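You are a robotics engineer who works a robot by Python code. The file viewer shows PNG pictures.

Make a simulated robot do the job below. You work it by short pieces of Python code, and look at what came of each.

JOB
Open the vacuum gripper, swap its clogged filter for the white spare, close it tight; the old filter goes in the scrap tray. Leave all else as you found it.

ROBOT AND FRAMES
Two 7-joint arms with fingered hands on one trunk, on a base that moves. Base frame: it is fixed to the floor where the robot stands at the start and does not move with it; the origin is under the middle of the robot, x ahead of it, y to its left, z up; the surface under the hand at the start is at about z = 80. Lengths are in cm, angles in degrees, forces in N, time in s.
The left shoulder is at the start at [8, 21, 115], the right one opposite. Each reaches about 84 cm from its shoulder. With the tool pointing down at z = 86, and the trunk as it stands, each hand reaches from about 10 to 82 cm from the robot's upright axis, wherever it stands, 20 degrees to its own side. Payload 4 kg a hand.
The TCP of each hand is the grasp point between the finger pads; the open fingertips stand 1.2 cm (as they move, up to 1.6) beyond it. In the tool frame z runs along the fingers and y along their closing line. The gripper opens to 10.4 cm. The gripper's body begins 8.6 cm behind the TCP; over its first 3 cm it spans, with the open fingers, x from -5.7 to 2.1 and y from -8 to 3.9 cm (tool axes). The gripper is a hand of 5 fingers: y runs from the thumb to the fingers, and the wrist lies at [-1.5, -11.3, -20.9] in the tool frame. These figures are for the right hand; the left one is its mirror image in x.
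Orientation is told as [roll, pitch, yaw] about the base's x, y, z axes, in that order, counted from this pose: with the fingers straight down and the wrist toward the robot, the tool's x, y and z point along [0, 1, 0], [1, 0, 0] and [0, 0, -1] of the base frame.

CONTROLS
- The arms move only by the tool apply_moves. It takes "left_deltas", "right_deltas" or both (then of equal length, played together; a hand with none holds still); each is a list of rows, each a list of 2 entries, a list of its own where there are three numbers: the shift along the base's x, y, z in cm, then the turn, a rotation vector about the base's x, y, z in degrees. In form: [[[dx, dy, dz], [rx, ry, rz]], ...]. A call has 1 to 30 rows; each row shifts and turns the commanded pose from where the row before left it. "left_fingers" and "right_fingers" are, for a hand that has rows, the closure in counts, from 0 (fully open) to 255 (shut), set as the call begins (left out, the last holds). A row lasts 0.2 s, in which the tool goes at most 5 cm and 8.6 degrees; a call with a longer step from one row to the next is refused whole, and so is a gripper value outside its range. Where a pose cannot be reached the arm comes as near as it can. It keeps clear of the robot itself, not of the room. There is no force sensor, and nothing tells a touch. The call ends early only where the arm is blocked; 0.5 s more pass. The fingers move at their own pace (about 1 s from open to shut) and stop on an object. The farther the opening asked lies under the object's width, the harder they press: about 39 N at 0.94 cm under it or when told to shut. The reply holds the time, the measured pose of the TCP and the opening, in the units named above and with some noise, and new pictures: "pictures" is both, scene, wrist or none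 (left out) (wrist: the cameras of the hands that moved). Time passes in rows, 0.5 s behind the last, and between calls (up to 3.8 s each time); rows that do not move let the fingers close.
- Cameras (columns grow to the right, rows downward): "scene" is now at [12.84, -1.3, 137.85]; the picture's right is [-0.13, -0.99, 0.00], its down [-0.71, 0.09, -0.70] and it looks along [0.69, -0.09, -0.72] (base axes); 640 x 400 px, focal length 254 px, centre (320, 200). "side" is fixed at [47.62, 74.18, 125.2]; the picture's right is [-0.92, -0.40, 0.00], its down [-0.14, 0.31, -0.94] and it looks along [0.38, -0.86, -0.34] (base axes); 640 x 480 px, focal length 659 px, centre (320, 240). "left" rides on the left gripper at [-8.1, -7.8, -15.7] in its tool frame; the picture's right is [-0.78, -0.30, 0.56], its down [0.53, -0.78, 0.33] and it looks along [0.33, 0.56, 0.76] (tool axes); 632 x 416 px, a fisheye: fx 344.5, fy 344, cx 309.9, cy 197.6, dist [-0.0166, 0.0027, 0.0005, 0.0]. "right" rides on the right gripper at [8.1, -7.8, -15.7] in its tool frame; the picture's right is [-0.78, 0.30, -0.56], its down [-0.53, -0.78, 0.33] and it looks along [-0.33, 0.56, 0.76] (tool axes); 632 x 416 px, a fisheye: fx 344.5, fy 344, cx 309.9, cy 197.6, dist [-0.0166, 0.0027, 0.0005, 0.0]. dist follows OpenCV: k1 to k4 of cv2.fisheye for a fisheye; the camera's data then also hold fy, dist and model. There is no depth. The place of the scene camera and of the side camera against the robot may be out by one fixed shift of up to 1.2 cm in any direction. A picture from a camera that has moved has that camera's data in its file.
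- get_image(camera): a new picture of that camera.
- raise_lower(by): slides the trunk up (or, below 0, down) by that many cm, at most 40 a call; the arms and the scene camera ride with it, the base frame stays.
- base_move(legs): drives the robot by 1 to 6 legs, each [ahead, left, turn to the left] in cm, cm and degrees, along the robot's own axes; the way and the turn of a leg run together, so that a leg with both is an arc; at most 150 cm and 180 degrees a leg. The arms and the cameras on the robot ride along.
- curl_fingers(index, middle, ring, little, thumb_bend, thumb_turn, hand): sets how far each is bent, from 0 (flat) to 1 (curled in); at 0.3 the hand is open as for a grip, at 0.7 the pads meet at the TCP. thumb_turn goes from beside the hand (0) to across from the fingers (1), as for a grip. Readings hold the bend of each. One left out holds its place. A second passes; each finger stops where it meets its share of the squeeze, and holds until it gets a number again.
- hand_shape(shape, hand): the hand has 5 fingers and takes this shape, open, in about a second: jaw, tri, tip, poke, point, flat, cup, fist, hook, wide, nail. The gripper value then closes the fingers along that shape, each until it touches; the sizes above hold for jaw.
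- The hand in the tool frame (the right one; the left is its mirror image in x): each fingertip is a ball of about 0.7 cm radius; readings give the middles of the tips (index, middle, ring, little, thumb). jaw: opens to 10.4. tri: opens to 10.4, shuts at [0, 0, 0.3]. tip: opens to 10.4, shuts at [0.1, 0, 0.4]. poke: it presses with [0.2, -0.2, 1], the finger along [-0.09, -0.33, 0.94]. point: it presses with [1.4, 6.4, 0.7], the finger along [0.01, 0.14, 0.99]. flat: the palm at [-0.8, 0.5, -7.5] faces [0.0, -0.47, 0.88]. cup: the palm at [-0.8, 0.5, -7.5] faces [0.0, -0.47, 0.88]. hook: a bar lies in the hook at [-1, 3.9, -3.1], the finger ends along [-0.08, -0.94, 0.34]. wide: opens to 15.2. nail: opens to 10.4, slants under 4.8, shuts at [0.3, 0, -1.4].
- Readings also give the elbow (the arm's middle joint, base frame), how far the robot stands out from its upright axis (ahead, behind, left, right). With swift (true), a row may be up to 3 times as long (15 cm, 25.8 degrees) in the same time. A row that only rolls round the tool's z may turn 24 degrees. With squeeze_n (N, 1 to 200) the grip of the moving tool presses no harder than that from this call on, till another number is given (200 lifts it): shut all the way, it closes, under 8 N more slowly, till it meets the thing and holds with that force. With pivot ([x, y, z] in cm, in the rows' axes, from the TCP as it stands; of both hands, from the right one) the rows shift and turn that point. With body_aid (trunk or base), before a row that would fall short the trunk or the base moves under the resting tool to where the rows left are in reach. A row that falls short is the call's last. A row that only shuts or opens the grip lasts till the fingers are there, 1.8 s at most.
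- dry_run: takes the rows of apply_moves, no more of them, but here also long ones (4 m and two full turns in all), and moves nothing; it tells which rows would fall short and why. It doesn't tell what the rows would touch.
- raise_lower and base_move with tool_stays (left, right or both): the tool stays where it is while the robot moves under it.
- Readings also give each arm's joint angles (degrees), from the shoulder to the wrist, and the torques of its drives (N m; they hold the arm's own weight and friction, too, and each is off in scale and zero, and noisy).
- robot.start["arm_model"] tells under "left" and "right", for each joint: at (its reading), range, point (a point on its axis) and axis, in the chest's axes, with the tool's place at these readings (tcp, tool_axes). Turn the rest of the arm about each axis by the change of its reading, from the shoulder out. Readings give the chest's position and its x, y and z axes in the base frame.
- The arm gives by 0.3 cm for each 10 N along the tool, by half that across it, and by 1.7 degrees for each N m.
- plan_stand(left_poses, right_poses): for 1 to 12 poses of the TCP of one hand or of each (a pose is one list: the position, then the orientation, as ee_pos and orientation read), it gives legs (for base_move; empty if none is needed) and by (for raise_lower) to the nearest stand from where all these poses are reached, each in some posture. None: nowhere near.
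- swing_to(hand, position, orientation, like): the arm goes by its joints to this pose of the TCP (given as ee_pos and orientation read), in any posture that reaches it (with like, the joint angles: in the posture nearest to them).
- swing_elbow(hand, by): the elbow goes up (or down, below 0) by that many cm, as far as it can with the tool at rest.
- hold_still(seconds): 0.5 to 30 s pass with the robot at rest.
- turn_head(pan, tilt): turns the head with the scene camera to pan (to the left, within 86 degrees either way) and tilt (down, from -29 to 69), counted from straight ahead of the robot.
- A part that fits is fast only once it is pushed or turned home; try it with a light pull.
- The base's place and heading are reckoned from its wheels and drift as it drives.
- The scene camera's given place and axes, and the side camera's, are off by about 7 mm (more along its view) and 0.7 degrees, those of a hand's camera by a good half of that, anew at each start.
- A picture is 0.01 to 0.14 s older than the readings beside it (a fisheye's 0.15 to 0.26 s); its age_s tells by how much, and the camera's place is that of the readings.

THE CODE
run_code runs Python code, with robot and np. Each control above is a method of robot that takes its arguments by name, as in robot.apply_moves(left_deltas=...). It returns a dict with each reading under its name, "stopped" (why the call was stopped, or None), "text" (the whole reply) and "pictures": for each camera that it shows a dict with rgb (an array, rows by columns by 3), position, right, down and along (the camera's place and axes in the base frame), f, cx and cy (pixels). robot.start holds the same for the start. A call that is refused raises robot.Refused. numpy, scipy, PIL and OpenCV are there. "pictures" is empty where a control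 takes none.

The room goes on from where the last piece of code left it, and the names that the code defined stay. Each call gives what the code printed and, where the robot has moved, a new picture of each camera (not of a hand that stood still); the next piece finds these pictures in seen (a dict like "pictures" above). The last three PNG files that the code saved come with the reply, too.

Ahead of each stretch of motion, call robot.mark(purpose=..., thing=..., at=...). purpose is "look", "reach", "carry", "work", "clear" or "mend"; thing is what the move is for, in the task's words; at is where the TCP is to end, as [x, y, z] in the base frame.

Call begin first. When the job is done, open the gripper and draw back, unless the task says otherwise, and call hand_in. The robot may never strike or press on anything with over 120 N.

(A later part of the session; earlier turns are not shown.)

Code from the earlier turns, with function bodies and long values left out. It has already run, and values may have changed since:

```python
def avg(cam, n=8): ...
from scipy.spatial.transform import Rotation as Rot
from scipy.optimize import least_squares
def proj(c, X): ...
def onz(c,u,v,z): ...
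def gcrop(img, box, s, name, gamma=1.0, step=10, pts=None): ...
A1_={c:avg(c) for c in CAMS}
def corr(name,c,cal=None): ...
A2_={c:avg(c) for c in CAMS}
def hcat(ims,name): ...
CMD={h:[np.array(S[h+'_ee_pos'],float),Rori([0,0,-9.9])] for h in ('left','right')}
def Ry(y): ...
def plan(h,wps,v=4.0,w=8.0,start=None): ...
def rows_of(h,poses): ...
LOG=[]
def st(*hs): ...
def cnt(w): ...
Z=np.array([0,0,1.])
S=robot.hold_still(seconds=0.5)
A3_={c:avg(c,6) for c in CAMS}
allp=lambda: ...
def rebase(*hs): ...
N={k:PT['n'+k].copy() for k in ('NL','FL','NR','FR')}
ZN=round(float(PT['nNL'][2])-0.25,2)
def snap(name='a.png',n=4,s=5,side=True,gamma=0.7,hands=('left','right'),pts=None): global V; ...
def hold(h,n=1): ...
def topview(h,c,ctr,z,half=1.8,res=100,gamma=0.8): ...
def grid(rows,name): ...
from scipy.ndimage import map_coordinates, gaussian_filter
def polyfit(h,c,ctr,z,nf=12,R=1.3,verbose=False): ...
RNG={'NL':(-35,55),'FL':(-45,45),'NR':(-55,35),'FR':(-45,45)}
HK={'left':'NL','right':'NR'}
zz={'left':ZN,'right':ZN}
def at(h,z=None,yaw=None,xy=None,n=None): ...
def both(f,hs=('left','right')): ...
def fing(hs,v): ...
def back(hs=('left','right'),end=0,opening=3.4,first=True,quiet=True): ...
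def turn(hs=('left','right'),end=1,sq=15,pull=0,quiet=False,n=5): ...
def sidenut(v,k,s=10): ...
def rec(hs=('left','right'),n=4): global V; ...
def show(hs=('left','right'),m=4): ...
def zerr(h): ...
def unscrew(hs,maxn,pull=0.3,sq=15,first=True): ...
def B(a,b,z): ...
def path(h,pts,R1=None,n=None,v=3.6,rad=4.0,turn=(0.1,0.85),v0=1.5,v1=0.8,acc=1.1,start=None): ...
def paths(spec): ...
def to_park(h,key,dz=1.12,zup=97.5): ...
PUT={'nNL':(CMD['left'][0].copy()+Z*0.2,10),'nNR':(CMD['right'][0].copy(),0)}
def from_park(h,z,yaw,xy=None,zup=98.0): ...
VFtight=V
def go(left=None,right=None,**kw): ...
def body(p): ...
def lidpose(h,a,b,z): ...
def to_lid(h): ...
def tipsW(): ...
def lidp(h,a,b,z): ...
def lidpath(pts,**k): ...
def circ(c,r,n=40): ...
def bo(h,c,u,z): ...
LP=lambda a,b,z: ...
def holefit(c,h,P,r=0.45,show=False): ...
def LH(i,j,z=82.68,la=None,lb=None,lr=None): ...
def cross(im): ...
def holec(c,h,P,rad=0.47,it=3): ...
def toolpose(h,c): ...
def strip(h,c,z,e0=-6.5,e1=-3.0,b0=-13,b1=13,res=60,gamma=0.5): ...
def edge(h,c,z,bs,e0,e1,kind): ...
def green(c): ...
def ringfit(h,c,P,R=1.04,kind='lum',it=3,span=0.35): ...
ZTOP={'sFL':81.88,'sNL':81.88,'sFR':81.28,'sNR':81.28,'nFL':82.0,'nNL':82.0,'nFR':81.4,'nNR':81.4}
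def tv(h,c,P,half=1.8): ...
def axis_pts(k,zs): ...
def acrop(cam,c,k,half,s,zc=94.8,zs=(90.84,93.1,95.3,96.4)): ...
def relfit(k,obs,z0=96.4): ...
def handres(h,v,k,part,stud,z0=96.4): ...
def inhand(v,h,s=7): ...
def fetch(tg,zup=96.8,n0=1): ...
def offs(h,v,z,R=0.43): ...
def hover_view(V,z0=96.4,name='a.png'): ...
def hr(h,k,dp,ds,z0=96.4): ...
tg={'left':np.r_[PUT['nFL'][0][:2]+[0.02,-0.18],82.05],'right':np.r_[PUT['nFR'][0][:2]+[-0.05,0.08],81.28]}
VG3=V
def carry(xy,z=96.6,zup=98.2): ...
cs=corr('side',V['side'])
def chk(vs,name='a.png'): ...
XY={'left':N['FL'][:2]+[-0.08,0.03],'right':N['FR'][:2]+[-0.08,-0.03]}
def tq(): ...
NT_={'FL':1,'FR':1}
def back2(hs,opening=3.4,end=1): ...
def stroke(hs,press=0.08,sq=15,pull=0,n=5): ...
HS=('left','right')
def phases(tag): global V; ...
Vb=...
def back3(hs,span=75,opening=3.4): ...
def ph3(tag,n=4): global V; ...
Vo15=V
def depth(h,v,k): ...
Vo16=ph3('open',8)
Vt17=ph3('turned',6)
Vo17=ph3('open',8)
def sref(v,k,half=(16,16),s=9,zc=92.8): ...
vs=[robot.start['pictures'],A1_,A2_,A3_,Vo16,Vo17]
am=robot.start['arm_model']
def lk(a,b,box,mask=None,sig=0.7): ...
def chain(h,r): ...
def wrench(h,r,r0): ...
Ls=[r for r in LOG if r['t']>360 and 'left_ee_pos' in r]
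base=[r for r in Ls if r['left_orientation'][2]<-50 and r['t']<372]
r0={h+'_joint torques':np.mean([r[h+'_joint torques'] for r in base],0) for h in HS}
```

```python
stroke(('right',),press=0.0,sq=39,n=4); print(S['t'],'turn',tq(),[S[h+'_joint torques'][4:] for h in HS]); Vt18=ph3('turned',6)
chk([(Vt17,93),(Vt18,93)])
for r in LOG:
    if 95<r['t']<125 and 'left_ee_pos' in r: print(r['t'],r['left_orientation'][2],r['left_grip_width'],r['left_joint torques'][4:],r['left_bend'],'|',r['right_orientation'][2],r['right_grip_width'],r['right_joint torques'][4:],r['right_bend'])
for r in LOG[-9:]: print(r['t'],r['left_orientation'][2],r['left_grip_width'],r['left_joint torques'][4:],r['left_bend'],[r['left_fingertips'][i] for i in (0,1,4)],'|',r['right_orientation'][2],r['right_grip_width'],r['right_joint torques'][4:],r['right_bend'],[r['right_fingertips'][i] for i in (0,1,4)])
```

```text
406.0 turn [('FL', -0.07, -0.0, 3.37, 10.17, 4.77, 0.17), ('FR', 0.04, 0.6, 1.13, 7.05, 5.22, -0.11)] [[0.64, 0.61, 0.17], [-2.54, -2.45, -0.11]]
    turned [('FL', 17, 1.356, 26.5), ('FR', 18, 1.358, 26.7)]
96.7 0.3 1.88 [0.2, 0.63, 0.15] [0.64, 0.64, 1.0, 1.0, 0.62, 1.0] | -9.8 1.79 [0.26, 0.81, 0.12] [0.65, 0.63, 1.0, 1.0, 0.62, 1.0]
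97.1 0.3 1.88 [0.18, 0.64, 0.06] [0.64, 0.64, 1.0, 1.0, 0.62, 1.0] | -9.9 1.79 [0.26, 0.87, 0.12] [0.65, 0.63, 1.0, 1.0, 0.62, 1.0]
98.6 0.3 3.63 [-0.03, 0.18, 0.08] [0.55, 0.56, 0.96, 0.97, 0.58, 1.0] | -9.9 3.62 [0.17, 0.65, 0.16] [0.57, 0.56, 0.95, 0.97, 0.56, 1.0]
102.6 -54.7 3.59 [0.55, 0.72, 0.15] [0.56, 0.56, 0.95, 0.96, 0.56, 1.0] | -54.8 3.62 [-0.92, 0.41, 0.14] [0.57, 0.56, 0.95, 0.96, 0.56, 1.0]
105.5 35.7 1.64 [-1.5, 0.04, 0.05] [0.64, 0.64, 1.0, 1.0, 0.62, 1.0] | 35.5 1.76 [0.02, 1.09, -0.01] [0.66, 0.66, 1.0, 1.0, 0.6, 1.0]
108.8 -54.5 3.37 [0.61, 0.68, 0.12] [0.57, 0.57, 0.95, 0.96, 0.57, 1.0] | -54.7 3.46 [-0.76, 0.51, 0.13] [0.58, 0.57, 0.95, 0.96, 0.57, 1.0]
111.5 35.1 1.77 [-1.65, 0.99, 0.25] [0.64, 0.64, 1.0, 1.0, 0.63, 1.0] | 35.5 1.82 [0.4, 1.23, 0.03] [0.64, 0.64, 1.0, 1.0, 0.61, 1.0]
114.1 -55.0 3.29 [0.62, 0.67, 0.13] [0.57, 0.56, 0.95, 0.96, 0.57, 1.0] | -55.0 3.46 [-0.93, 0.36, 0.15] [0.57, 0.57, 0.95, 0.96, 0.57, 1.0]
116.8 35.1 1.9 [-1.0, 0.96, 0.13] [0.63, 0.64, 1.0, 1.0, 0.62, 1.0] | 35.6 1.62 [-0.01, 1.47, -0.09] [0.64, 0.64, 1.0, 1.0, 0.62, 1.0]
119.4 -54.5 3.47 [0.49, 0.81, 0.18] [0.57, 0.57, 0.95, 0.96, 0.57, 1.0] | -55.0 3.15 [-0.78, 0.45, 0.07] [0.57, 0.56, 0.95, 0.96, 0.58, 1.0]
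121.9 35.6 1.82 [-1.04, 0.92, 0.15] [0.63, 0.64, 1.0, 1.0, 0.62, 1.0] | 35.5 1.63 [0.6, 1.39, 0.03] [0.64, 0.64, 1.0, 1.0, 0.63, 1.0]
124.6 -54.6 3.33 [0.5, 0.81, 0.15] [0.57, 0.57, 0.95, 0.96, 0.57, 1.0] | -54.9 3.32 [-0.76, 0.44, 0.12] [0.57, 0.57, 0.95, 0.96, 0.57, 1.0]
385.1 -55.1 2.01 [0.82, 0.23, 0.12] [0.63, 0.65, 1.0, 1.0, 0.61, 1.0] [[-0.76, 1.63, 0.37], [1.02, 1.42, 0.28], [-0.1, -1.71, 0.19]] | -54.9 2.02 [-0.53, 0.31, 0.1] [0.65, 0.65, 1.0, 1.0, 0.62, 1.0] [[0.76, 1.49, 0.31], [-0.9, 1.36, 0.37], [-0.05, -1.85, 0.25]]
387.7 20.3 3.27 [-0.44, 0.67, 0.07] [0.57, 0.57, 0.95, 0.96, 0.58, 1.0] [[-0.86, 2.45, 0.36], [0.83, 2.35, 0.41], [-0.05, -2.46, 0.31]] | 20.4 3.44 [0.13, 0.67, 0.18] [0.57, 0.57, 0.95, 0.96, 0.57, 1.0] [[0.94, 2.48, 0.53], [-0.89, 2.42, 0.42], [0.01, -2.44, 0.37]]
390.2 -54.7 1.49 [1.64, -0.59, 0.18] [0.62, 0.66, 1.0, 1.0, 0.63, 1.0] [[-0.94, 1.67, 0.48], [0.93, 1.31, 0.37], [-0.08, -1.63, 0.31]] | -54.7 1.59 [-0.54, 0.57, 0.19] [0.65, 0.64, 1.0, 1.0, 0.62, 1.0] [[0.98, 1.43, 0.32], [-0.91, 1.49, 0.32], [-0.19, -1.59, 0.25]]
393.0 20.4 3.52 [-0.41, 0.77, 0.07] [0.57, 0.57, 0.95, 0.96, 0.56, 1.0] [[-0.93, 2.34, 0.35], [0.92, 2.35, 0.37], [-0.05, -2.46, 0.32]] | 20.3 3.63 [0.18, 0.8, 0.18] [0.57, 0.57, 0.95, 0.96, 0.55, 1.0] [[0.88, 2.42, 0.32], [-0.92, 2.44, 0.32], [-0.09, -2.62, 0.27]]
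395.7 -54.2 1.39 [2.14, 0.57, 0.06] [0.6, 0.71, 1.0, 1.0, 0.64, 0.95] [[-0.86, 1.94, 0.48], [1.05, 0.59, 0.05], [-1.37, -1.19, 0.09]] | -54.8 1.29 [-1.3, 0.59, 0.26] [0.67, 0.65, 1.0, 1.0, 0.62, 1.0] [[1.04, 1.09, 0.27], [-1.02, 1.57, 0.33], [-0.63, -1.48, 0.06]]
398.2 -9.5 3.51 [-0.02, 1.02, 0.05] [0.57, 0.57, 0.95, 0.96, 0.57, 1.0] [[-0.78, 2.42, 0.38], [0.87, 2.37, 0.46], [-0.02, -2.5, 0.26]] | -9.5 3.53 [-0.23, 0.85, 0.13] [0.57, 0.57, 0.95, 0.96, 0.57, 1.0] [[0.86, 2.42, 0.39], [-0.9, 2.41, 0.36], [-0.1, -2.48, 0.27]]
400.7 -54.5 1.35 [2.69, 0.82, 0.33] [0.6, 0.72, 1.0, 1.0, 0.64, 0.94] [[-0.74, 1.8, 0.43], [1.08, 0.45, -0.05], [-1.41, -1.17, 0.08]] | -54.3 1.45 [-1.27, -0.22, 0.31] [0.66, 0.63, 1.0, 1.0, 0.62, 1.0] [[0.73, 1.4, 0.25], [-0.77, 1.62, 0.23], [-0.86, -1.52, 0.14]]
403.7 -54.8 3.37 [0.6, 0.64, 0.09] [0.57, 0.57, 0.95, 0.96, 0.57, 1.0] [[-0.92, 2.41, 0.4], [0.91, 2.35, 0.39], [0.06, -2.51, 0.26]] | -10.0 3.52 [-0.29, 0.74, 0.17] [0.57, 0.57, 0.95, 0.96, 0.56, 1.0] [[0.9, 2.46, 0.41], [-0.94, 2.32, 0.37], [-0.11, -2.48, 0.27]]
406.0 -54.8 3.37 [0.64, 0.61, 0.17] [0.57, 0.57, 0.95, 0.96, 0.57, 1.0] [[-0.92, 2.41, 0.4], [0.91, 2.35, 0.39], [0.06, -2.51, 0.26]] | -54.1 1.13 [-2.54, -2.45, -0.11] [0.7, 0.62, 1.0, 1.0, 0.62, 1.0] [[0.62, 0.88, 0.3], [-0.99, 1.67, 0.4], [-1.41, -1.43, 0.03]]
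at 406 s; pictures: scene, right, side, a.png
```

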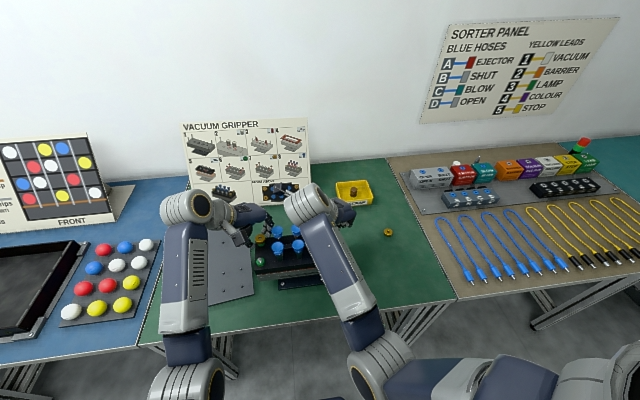

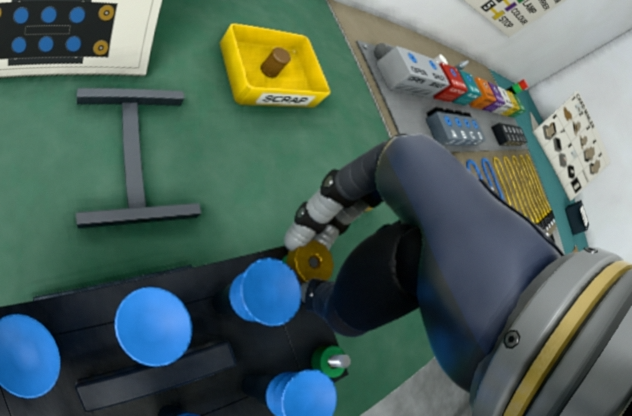

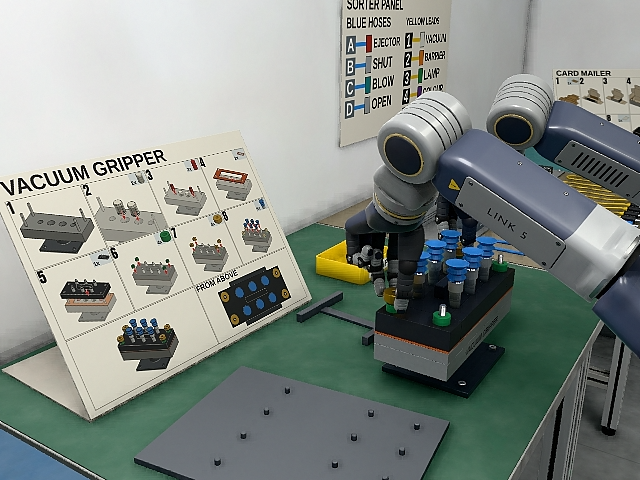

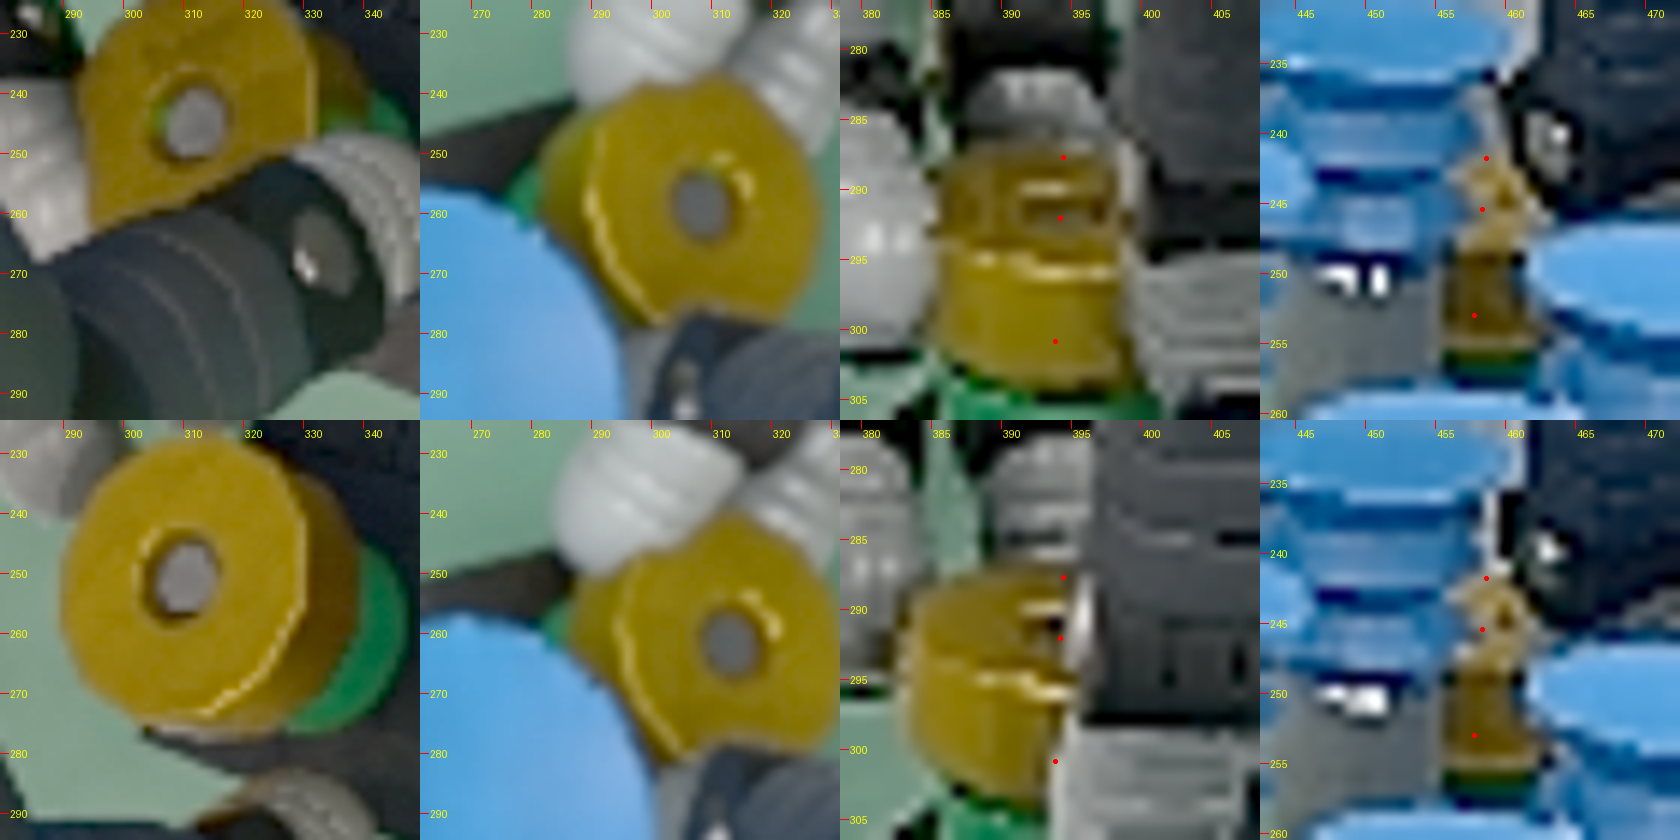

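```python
c=corr('left',VG3['left']); P,r=ringfit('left',VG3['left'],np.r_[PUT['nNL'][0][:2]+[0.3,0],82.0],R=1.33,span=0.45,it=4); P,r2=ringfit('left',VG3['left'],P,R=0.42,span=0.2)
tl=(P-onz(c,312,254.8,82.0))[:2]+tg['left'][:2]; print(P,r,r2,tl-PUT['nNL'][0][:2])
KEY={'left':'nNL','right':'nNR'}
assert np.linalg.norm(tl-PUT['nNL'][0][:2])<0.7
tg={'left':np.r_[tl,82.03],'right':np.r_[PUT['nNR'][0][:2]+[-0.2,-0.33],81.28]}
PP=fetch(tg,zup=97.6,n0=2)
r=go(**PP,dry=True)
assert 'every row is in reach' in r['text']
robot.mark(purpose='reach',thing='near nuts',at=[float(x) for x in tg['left']])
go(**PP,lf=cnt(3.5),rf=cnt(3.5),squeeze_n=30)
V={c:avg(c,3) for c in ['left','right','side']}; A28_=V
REFPX={'left':(311.5,254.6),'right':(302,258.3)}
ok=True
for h in tg:
    d,r,u=offs(h,V,ZTOP[KEY[h]],R=0.42); print(h,d.round(2),r,u); ok&=np.linalg.norm(d)<0.3 and abs(r-0.43)<0.06
im1=[inhand(V,h) for h in tg]
if ok:
    go(left=hold('left',1),right=hold('right',1),lf=255,rf=255,squeeze_n=15)
    V={c:avg(c,3) for c in ['left','right','side']}
    for h in tg: print(h,offs(h,V,ZTOP[KEY[h]]))
grid([im1,[inhand(V,h) for h in tg]],'a.png')
```

```text
[62.6122163  26.07533933 82.        ] 1.29 0.45 [0.39224758 0.11969411]
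every row is in reach
left fingertips at the last pose, as now bent (base frame): [[64.9, 25.3, 81.7], [64.9, 27.1, 81.7], [61.8, 28.7, 87.6], [61.6, 29.8, 88.2], [60.0, 26.2, 81.8]]
right fingertips at the last pose, as now bent (base frame): [[67.0, -35.3, 81.0], [67.5, -37.0, 80.9], [65.0, -38.1, 87.8], [64.8, -39.3, 88.3], [64.3, -36.9, 81.3]]
t=410.9 l pos [62.54, 26.14, 82.01] ori [0.1, 0.0, 0.1] err [-0.05  0.02 -0.02] [ 0.1  0.  -0.1] w 3.47 
     tq [-0.5, 4.77, -0.53, 4.94, 0.13, 0.68, 0.07] q [2.7, 0.5, 17.7, 99.1, 6.7, -63.1, -11.4] elb [22.45, 22.61, 95.93]
t=410.9 r pos [66.17, -35.64, 81.36] ori [-0.2, 0.2, -9.8] err [0.22 0.09 0.08] [-0.2  0.2 -0. ] w 3.67 
     tq [0.5, 10.51, -1.1, 5.64, 0.19, 0.67, 0.17] q [-0.4, 27.4, 22.2, 67.9, 3.9, -59.0, -23.8] elb [28.77, -19.98, 98.61]
left [0.13 0.12] 0.44 [309.1 253.6]
right [ 0.05 -0.13] 0.42 [304.  258.2]
t=412.4 l pos [62.55, 26.14, 82.0] ori [0.0, 0.0, 0.1] err [-0.04  0.02 -0.03] [ 0.   0.  -0.1] w 1.88 
     tq [-0.4, 4.27, -0.54, 4.93, 0.11, 0.69, 0.08] q [2.7, 0.5, 17.7, 99.1, 6.8, -63.1, -11.4] elb [22.2, 22.31, 96.0]
t=412.4 r pos [66.16, -35.63, 81.37] ori [-0.2, 0.2, -9.8] err [0.21 0.1  0.09] [-0.2  0.2 -0. ] w 1.83 
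     tq [0.42, 10.67, -1.17, 5.87, 0.2, 0.69, 0.13] q [-0.4, 27.4, 22.2, 68.0, 3.9, -59.1, -23.8] elb [28.77, -19.98, 98.61]
left (array([0.14628536, 0.17354061]), np.float64(0.45), array([308.2, 253.8]))
right (array([-0.05644643, -0.18008937]), np.float64(0.42), array([304.4, 260.2]))
at 412 s; pictures: scene, right, left, side, a.png
```

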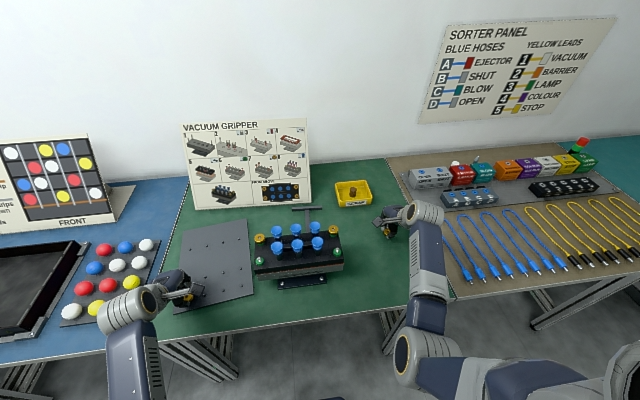

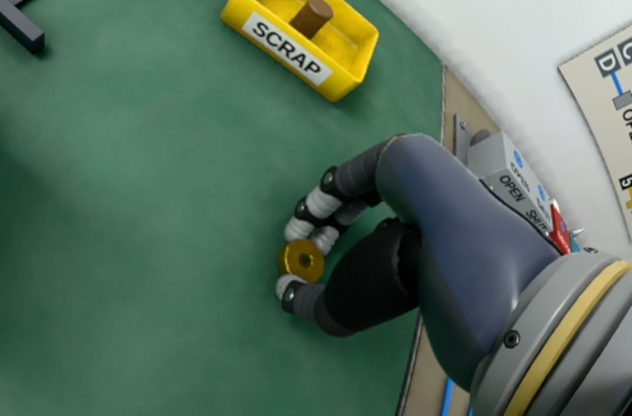

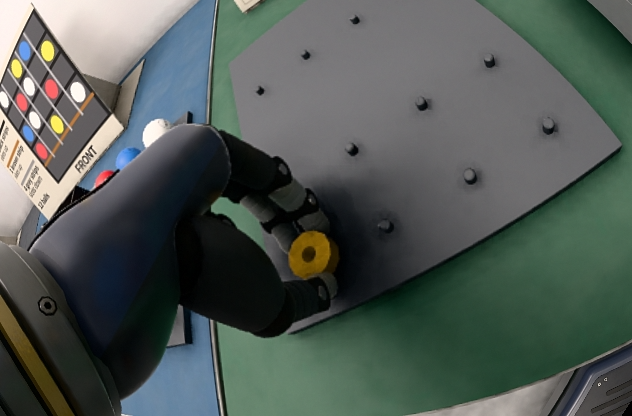

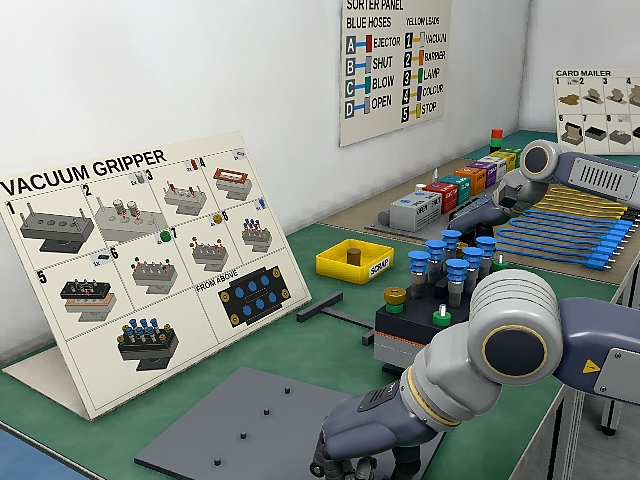

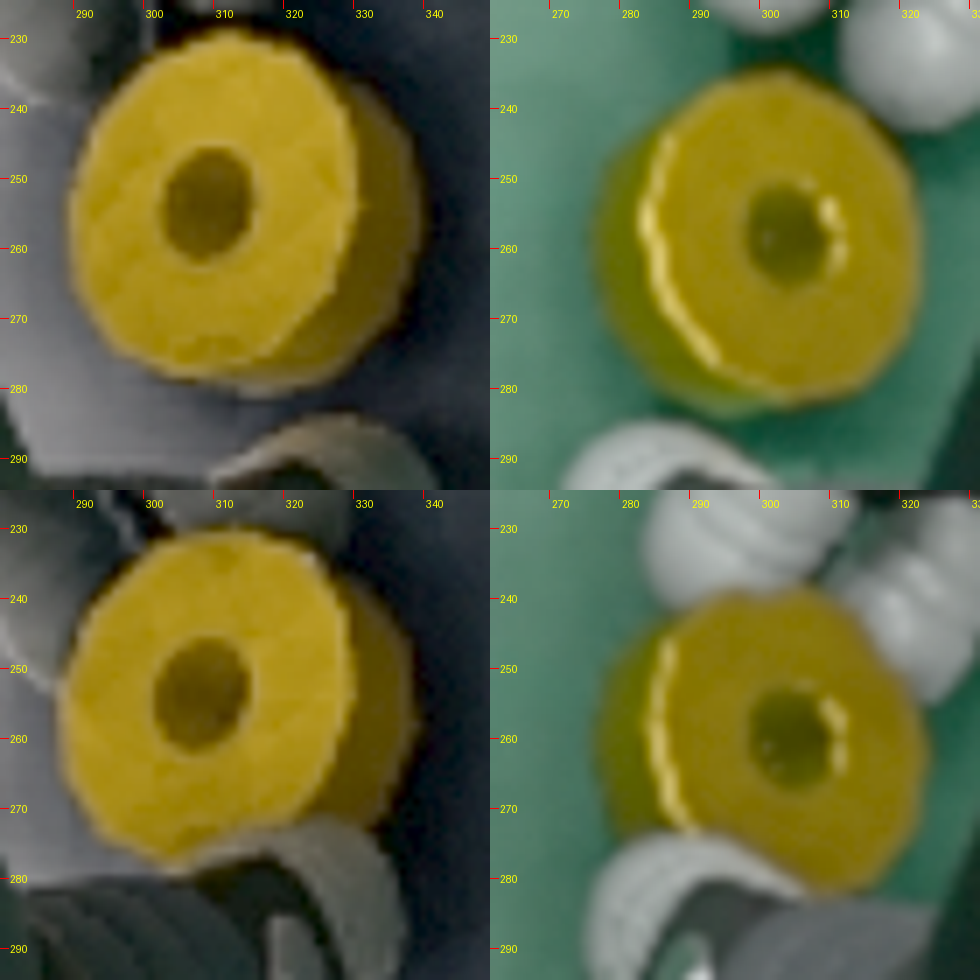

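```python
HK.update(left='NL',right='NR')
xy={'left':N['NL'][:2]+[0.0,-0.15],'right':N['NR'][:2]+[-0.1,0.0]}
PP=carry(xy,zup=98.4)
r=go(**PP,dry=True); print(len(PP['left']))
if 'every row is in reach' in r['text']:
    robot.mark(purpose='carry',thing='near nuts',at=[float(x) for x in np.r_[xy['left'],93.6]])
    go(**PP)
    V={c:avg(c,6) for c in ['left','right','side']}; A29_=V
    hover_view(V,96.7)
```

```text
every row is in reach
left fingertips at the last pose, as now bent (base frame): [[63.1, 5.4, 96.3], [61.7, 6.7, 96.4], [59.1, 6.2, 102.7], [58.2, 6.9, 103.3], [60.1, 3.7, 96.4]]
right fingertips at the last pose, as now bent (base frame): [[58.8, -13.5, 96.2], [59.7, -14.9, 96.2], [58.4, -17.3, 102.6], [58.8, -18.3, 103.2], [56.2, -15.6, 96.4]]
13
t=415.7 l pos [61.34, 4.78, 96.49] ori [0.4, 0.3, 45.1] err [-0.02 -0.07 -0.11] [ 0.1  0.5 -0.2] w 1.68 
     tq [-0.21, 9.72, -1.04, 4.1, -0.56, 0.56, 0.09] q [-34.3, 30.9, 3.9, 93.3, -43.0, -113.8, 64.0] elb [33.57, 13.04, 99.12]
t=415.7 r pos [57.94, -14.81, 96.64] ori [-0.1, 0.1, 25.4] err [ 0.1  -0.1   0.04] [-0.1  0.   0.2] w 1.67 
     tq [0.61, 8.04, -0.35, 4.73, 0.4, 0.65, 0.12] q [-16.6, 22.3, 12.7, 106.7, 13.7, -96.1, -26.5] elb [26.41, -17.18, 97.7]
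at 416 s; pictures: scene, right, left, side, a.png
```

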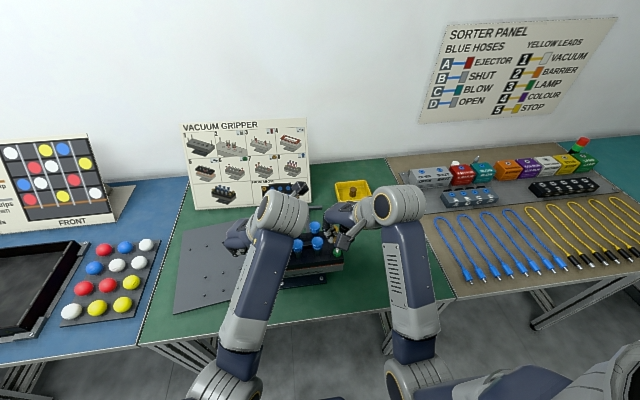

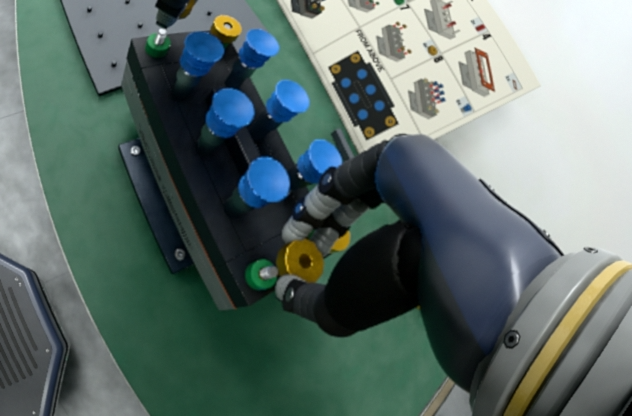

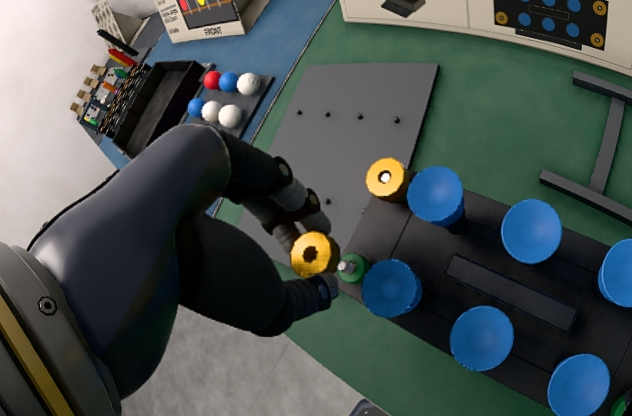

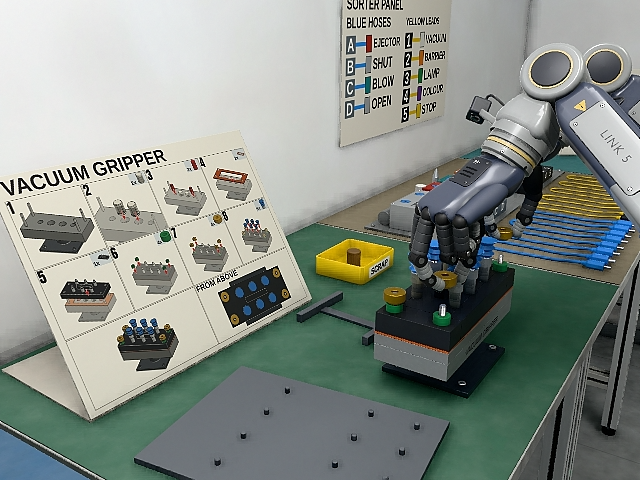

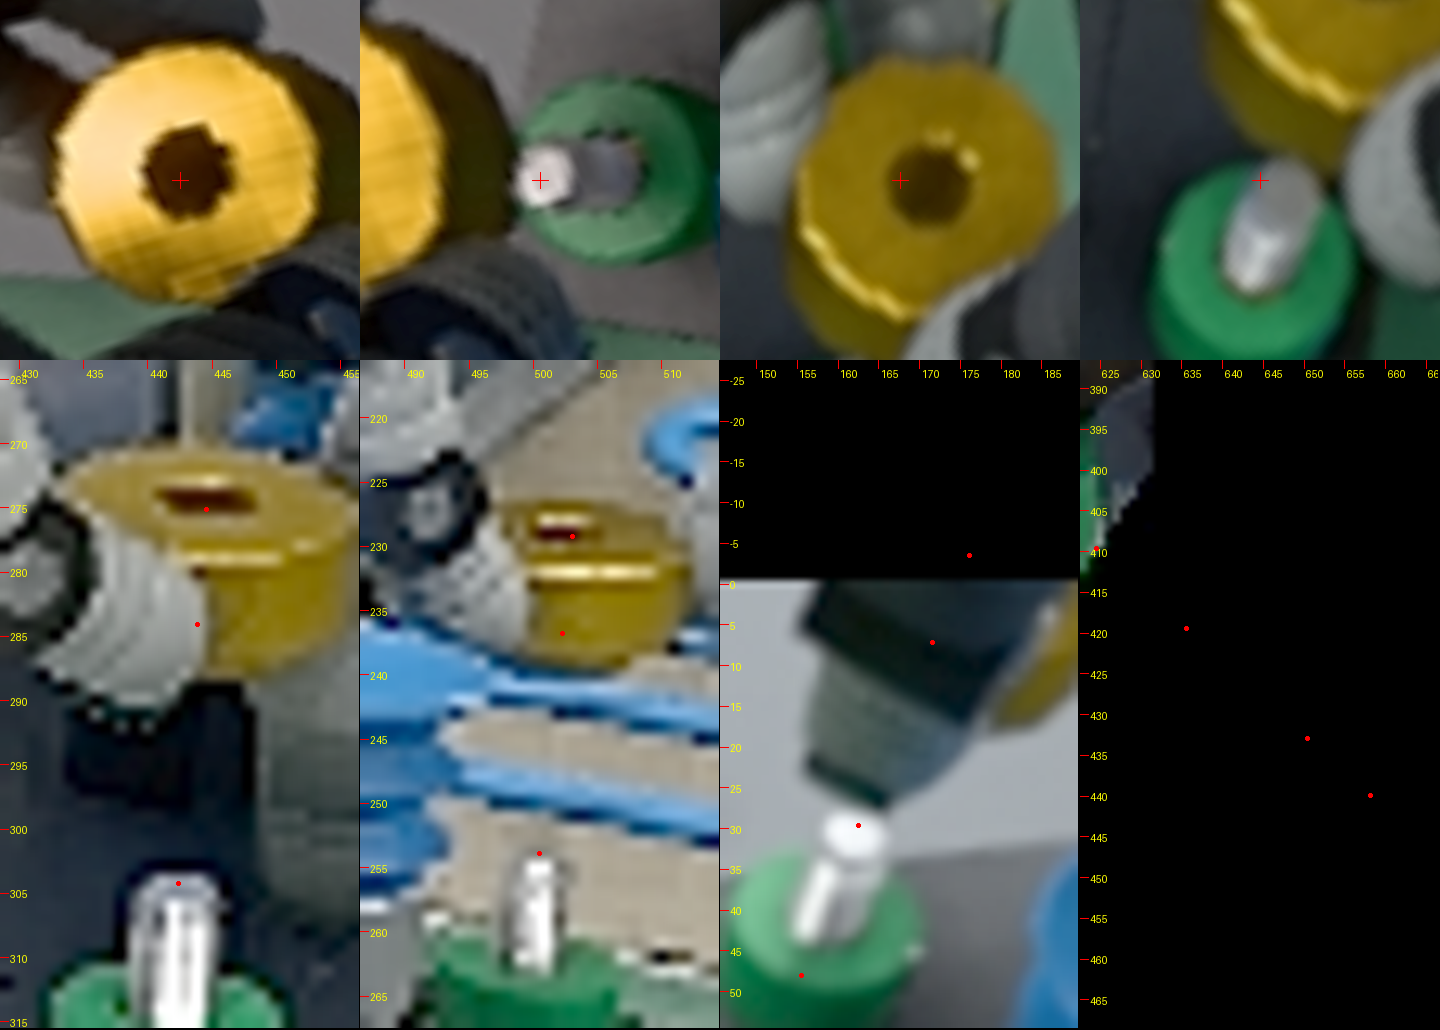

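```python
cs=corr('side',V['side'])
fl=relfit('NL',[(cs,(0.15,-1.15),1),hr('left','NL',(0.07,-0.07),(0.05,-0.05),96.7)],96.7)
fr=relfit('NR',[(cs,(-0.47,-1.0),1),hr('right','NR',(-0.06,-0.30),(-0.09,-0.25),96.7)],96.7)
print(fl,fr)
cor={'left':-np.r_[fl[0][:2],0],'right':-np.r_[fr[0][:2],0]}; top={'left':96.7+fl[0][2],'right':96.7+fr[0][2]}
assert max(np.linalg.norm(c) for c in cor.values())<0.3
P0={h:CMD[h][0]+cor[h] for h in cor}; dz={h:top[h]-93.9 for h in cor}; TOPOFF={h:top[h]-CMD[h][0][2] for h in cor}
VH=V
go(**both(lambda h:plan(h,[(P0[h]-Z*0.9,CMD[h][1],1),(P0[h]-Z*(dz[h]-0.8),CMD[h][1],2),(P0[h]-Z*dz[h],CMD[h][1],4)])))
V={c:avg(c,4) for c in ['left','right','side']}
chk(((VH,95.8),(V,93))); print(TOPOFF)
```

```text
(array([ 0.02, -0.1 ,  0.1 ]), array([-0.1, -0. , -0. ,  0. ])) (array([ 0.01, -0.07,  0.05]), array([ 0.5,  0.5,  0.3, -0.2]))
t=417.3 l pos [61.24, 4.94, 93.76] ori [0.1, 0.3, 45.4] err [-0.1  -0.01  0.06] [-0.1  0.3  0.1] w 1.69 
     tq [-0.77, 9.49, -1.32, 4.02, -0.66, 0.51, 0.16] q [-34.6, 27.7, 4.4, 91.5, -41.8, -110.0, 67.8] elb [32.2, 14.27, 98.54]
t=417.3 r pos [57.97, -14.61, 93.82] ori [-0.1, 0.2, 25.4] err [0.14 0.03 0.07] [-0.2  0.1  0.2] w 1.67 
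     tq [0.48, 7.57, -0.5, 4.55, 0.26, 0.75, 0.13] q [-16.8, 18.4, 12.7, 104.9, 14.3, -90.5, -27.5] elb [24.04, -17.31, 96.84]
{'left': np.float64(0.20000000000000284), 'right': np.float64(0.15000000000000568)}
at 417 s; pictures: scene, right, left, side, a.png
```

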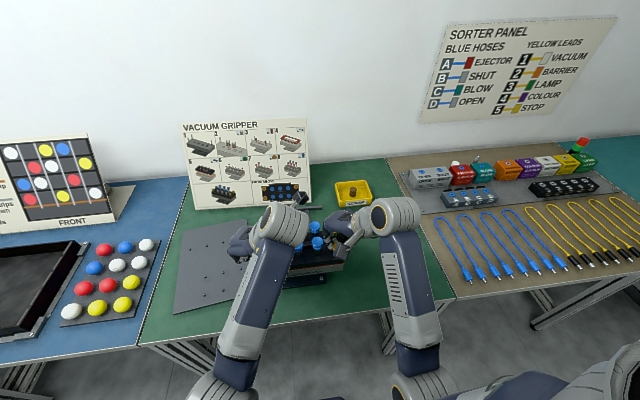

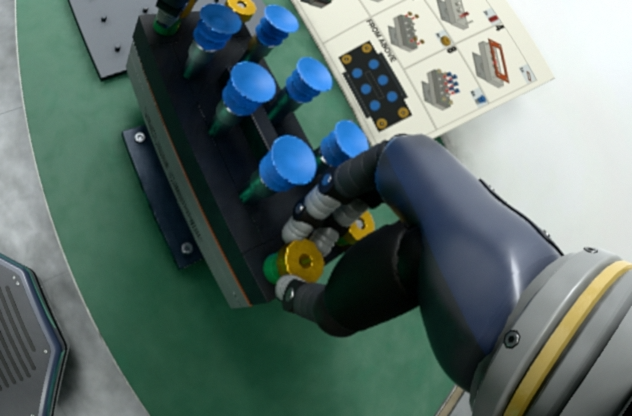

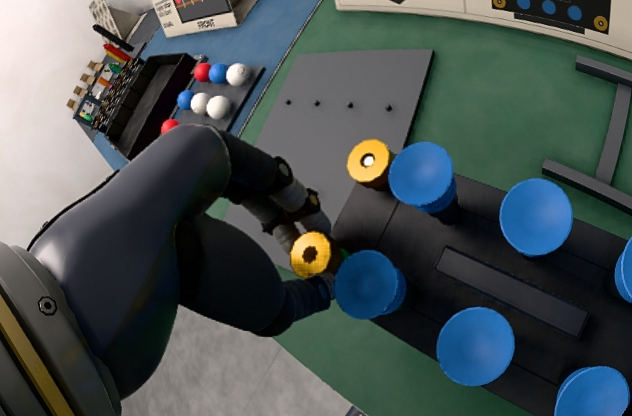

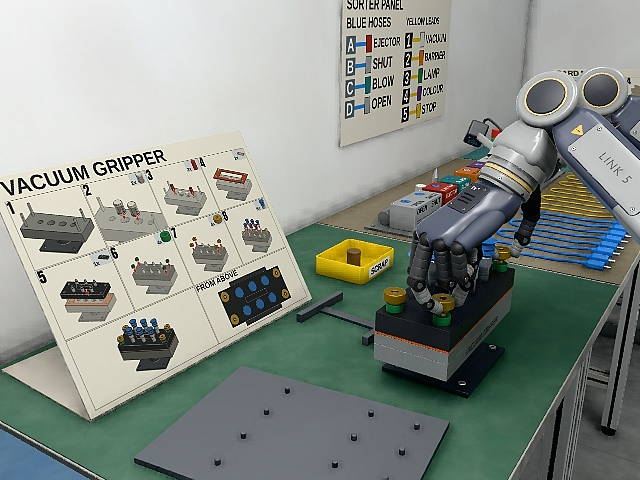

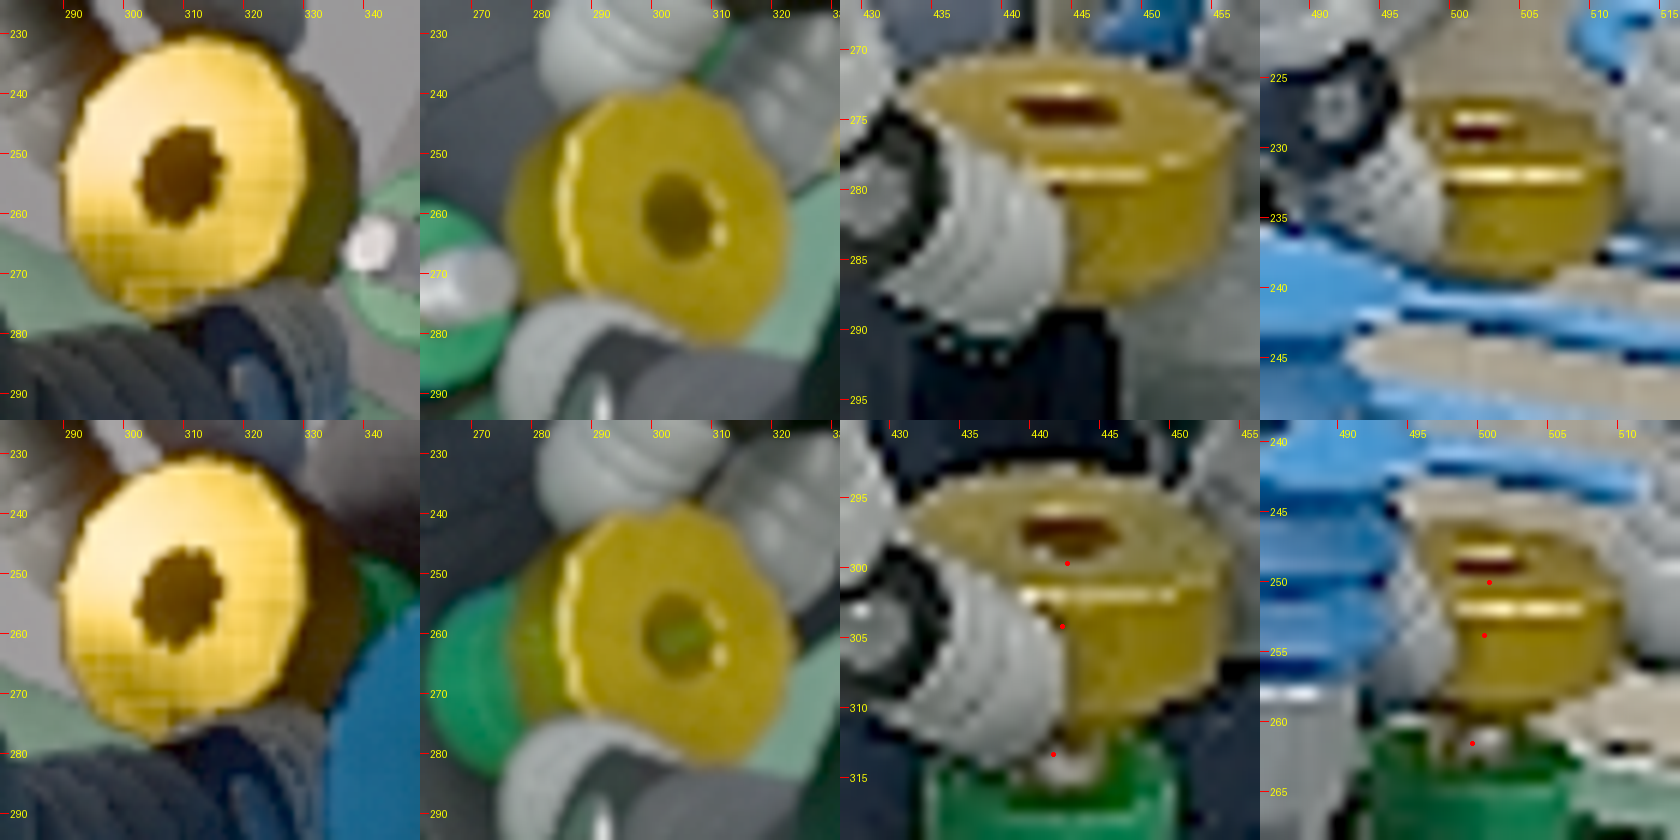

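```python
XY={'left':N['NL'][:2]+[-0.08,0.0],'right':N['NR'][:2]+[-0.08,-0.0]}
zz.update(left=CMD['left'][0][2]-0.40,right=CMD['right'][0][2]-0.38)
robot.mark(purpose='work',thing='near nuts',at=[float(x) for x in np.r_[XY['left'],ZN]])
go(**both(lambda h:plan(h,[(np.r_[CMD[h][0][:2],zz[h]+0.04],CMD[h][1],2),at(h,yaw=RNG[HK[h]][0],xy=XY[h],n=7)])),quiet=True)
NT_.update(NL=1,NR=1); print(S['t'],tq()); V1=phases('turned')
for i in range(2):
    for h in HS: zz[h]=ZN+0.028*(14.5-NT_[HK[h]])
    back2(HS); print(S['t'],'back',tq()); Vb=phases('open')
    stroke(HS,pull=0.3 if i==1 else 0); print(S['t'],'turn',tq()); phases('turned')
chk(((V1,93),(Vb,93),(V,93)))
```

```text
419.7 [('NL', 0.28, -0.3, 1.63, 7.19, 3.36, 0.16), ('NR', 0.14, -0.2, 1.81, 7.79, 2.94, 0.12)]
    turned [('NL', 1, 9.4, [0.01, -0.01]), ('NR', 1, 18.8, [-0.28, -0.0])]
422.9 back [('NL', -0.17, 0.0, 3.42, 9.18, 4.11, 0.08), ('NR', 0.05, -0.3, 3.37, 7.89, 4.38, 0.11)]
    open [('NL', 1, 11.3, [0.02, 0.03]), ('NR', 1, 18.7, [-0.13, -0.04])]
425.4 turn [('NL', 0.01, -0.1, 1.68, 7.75, 4.4, 0.05), ('NR', 0.03, -0.4, 1.65, 8.47, 3.54, 0.07)]
    turned [('NL', 2, 12.7, [-0.0, 0.07]), ('NR', 2, 20.8, [-0.15, 0.07])]
428.1 back [('NL', 0.1, 0.0, 3.42, 10.03, 3.85, 0.16), ('NR', 0.11, 0.1, 3.41, 8.19, 4.26, 0.18)]
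    open [('NL', 2, 11.2, [-0.07, -0.17]), ('NR', 2, 20.1, [-0.3, 0.04])]
430.6 turn [('NL', -0.2, -0.4, 1.76, 8.95, 6.42, 0.13), ('NR', -0.31, 0.0, 1.83, 11.58, 5.66, 0.18)]
    turned [('NL', 3, 11.2, [0.12, 0.08]), ('NR', 3, 25.5, [-0.02, 0.12])]
at 431 s; pictures: scene, right, left, side, a.png
```

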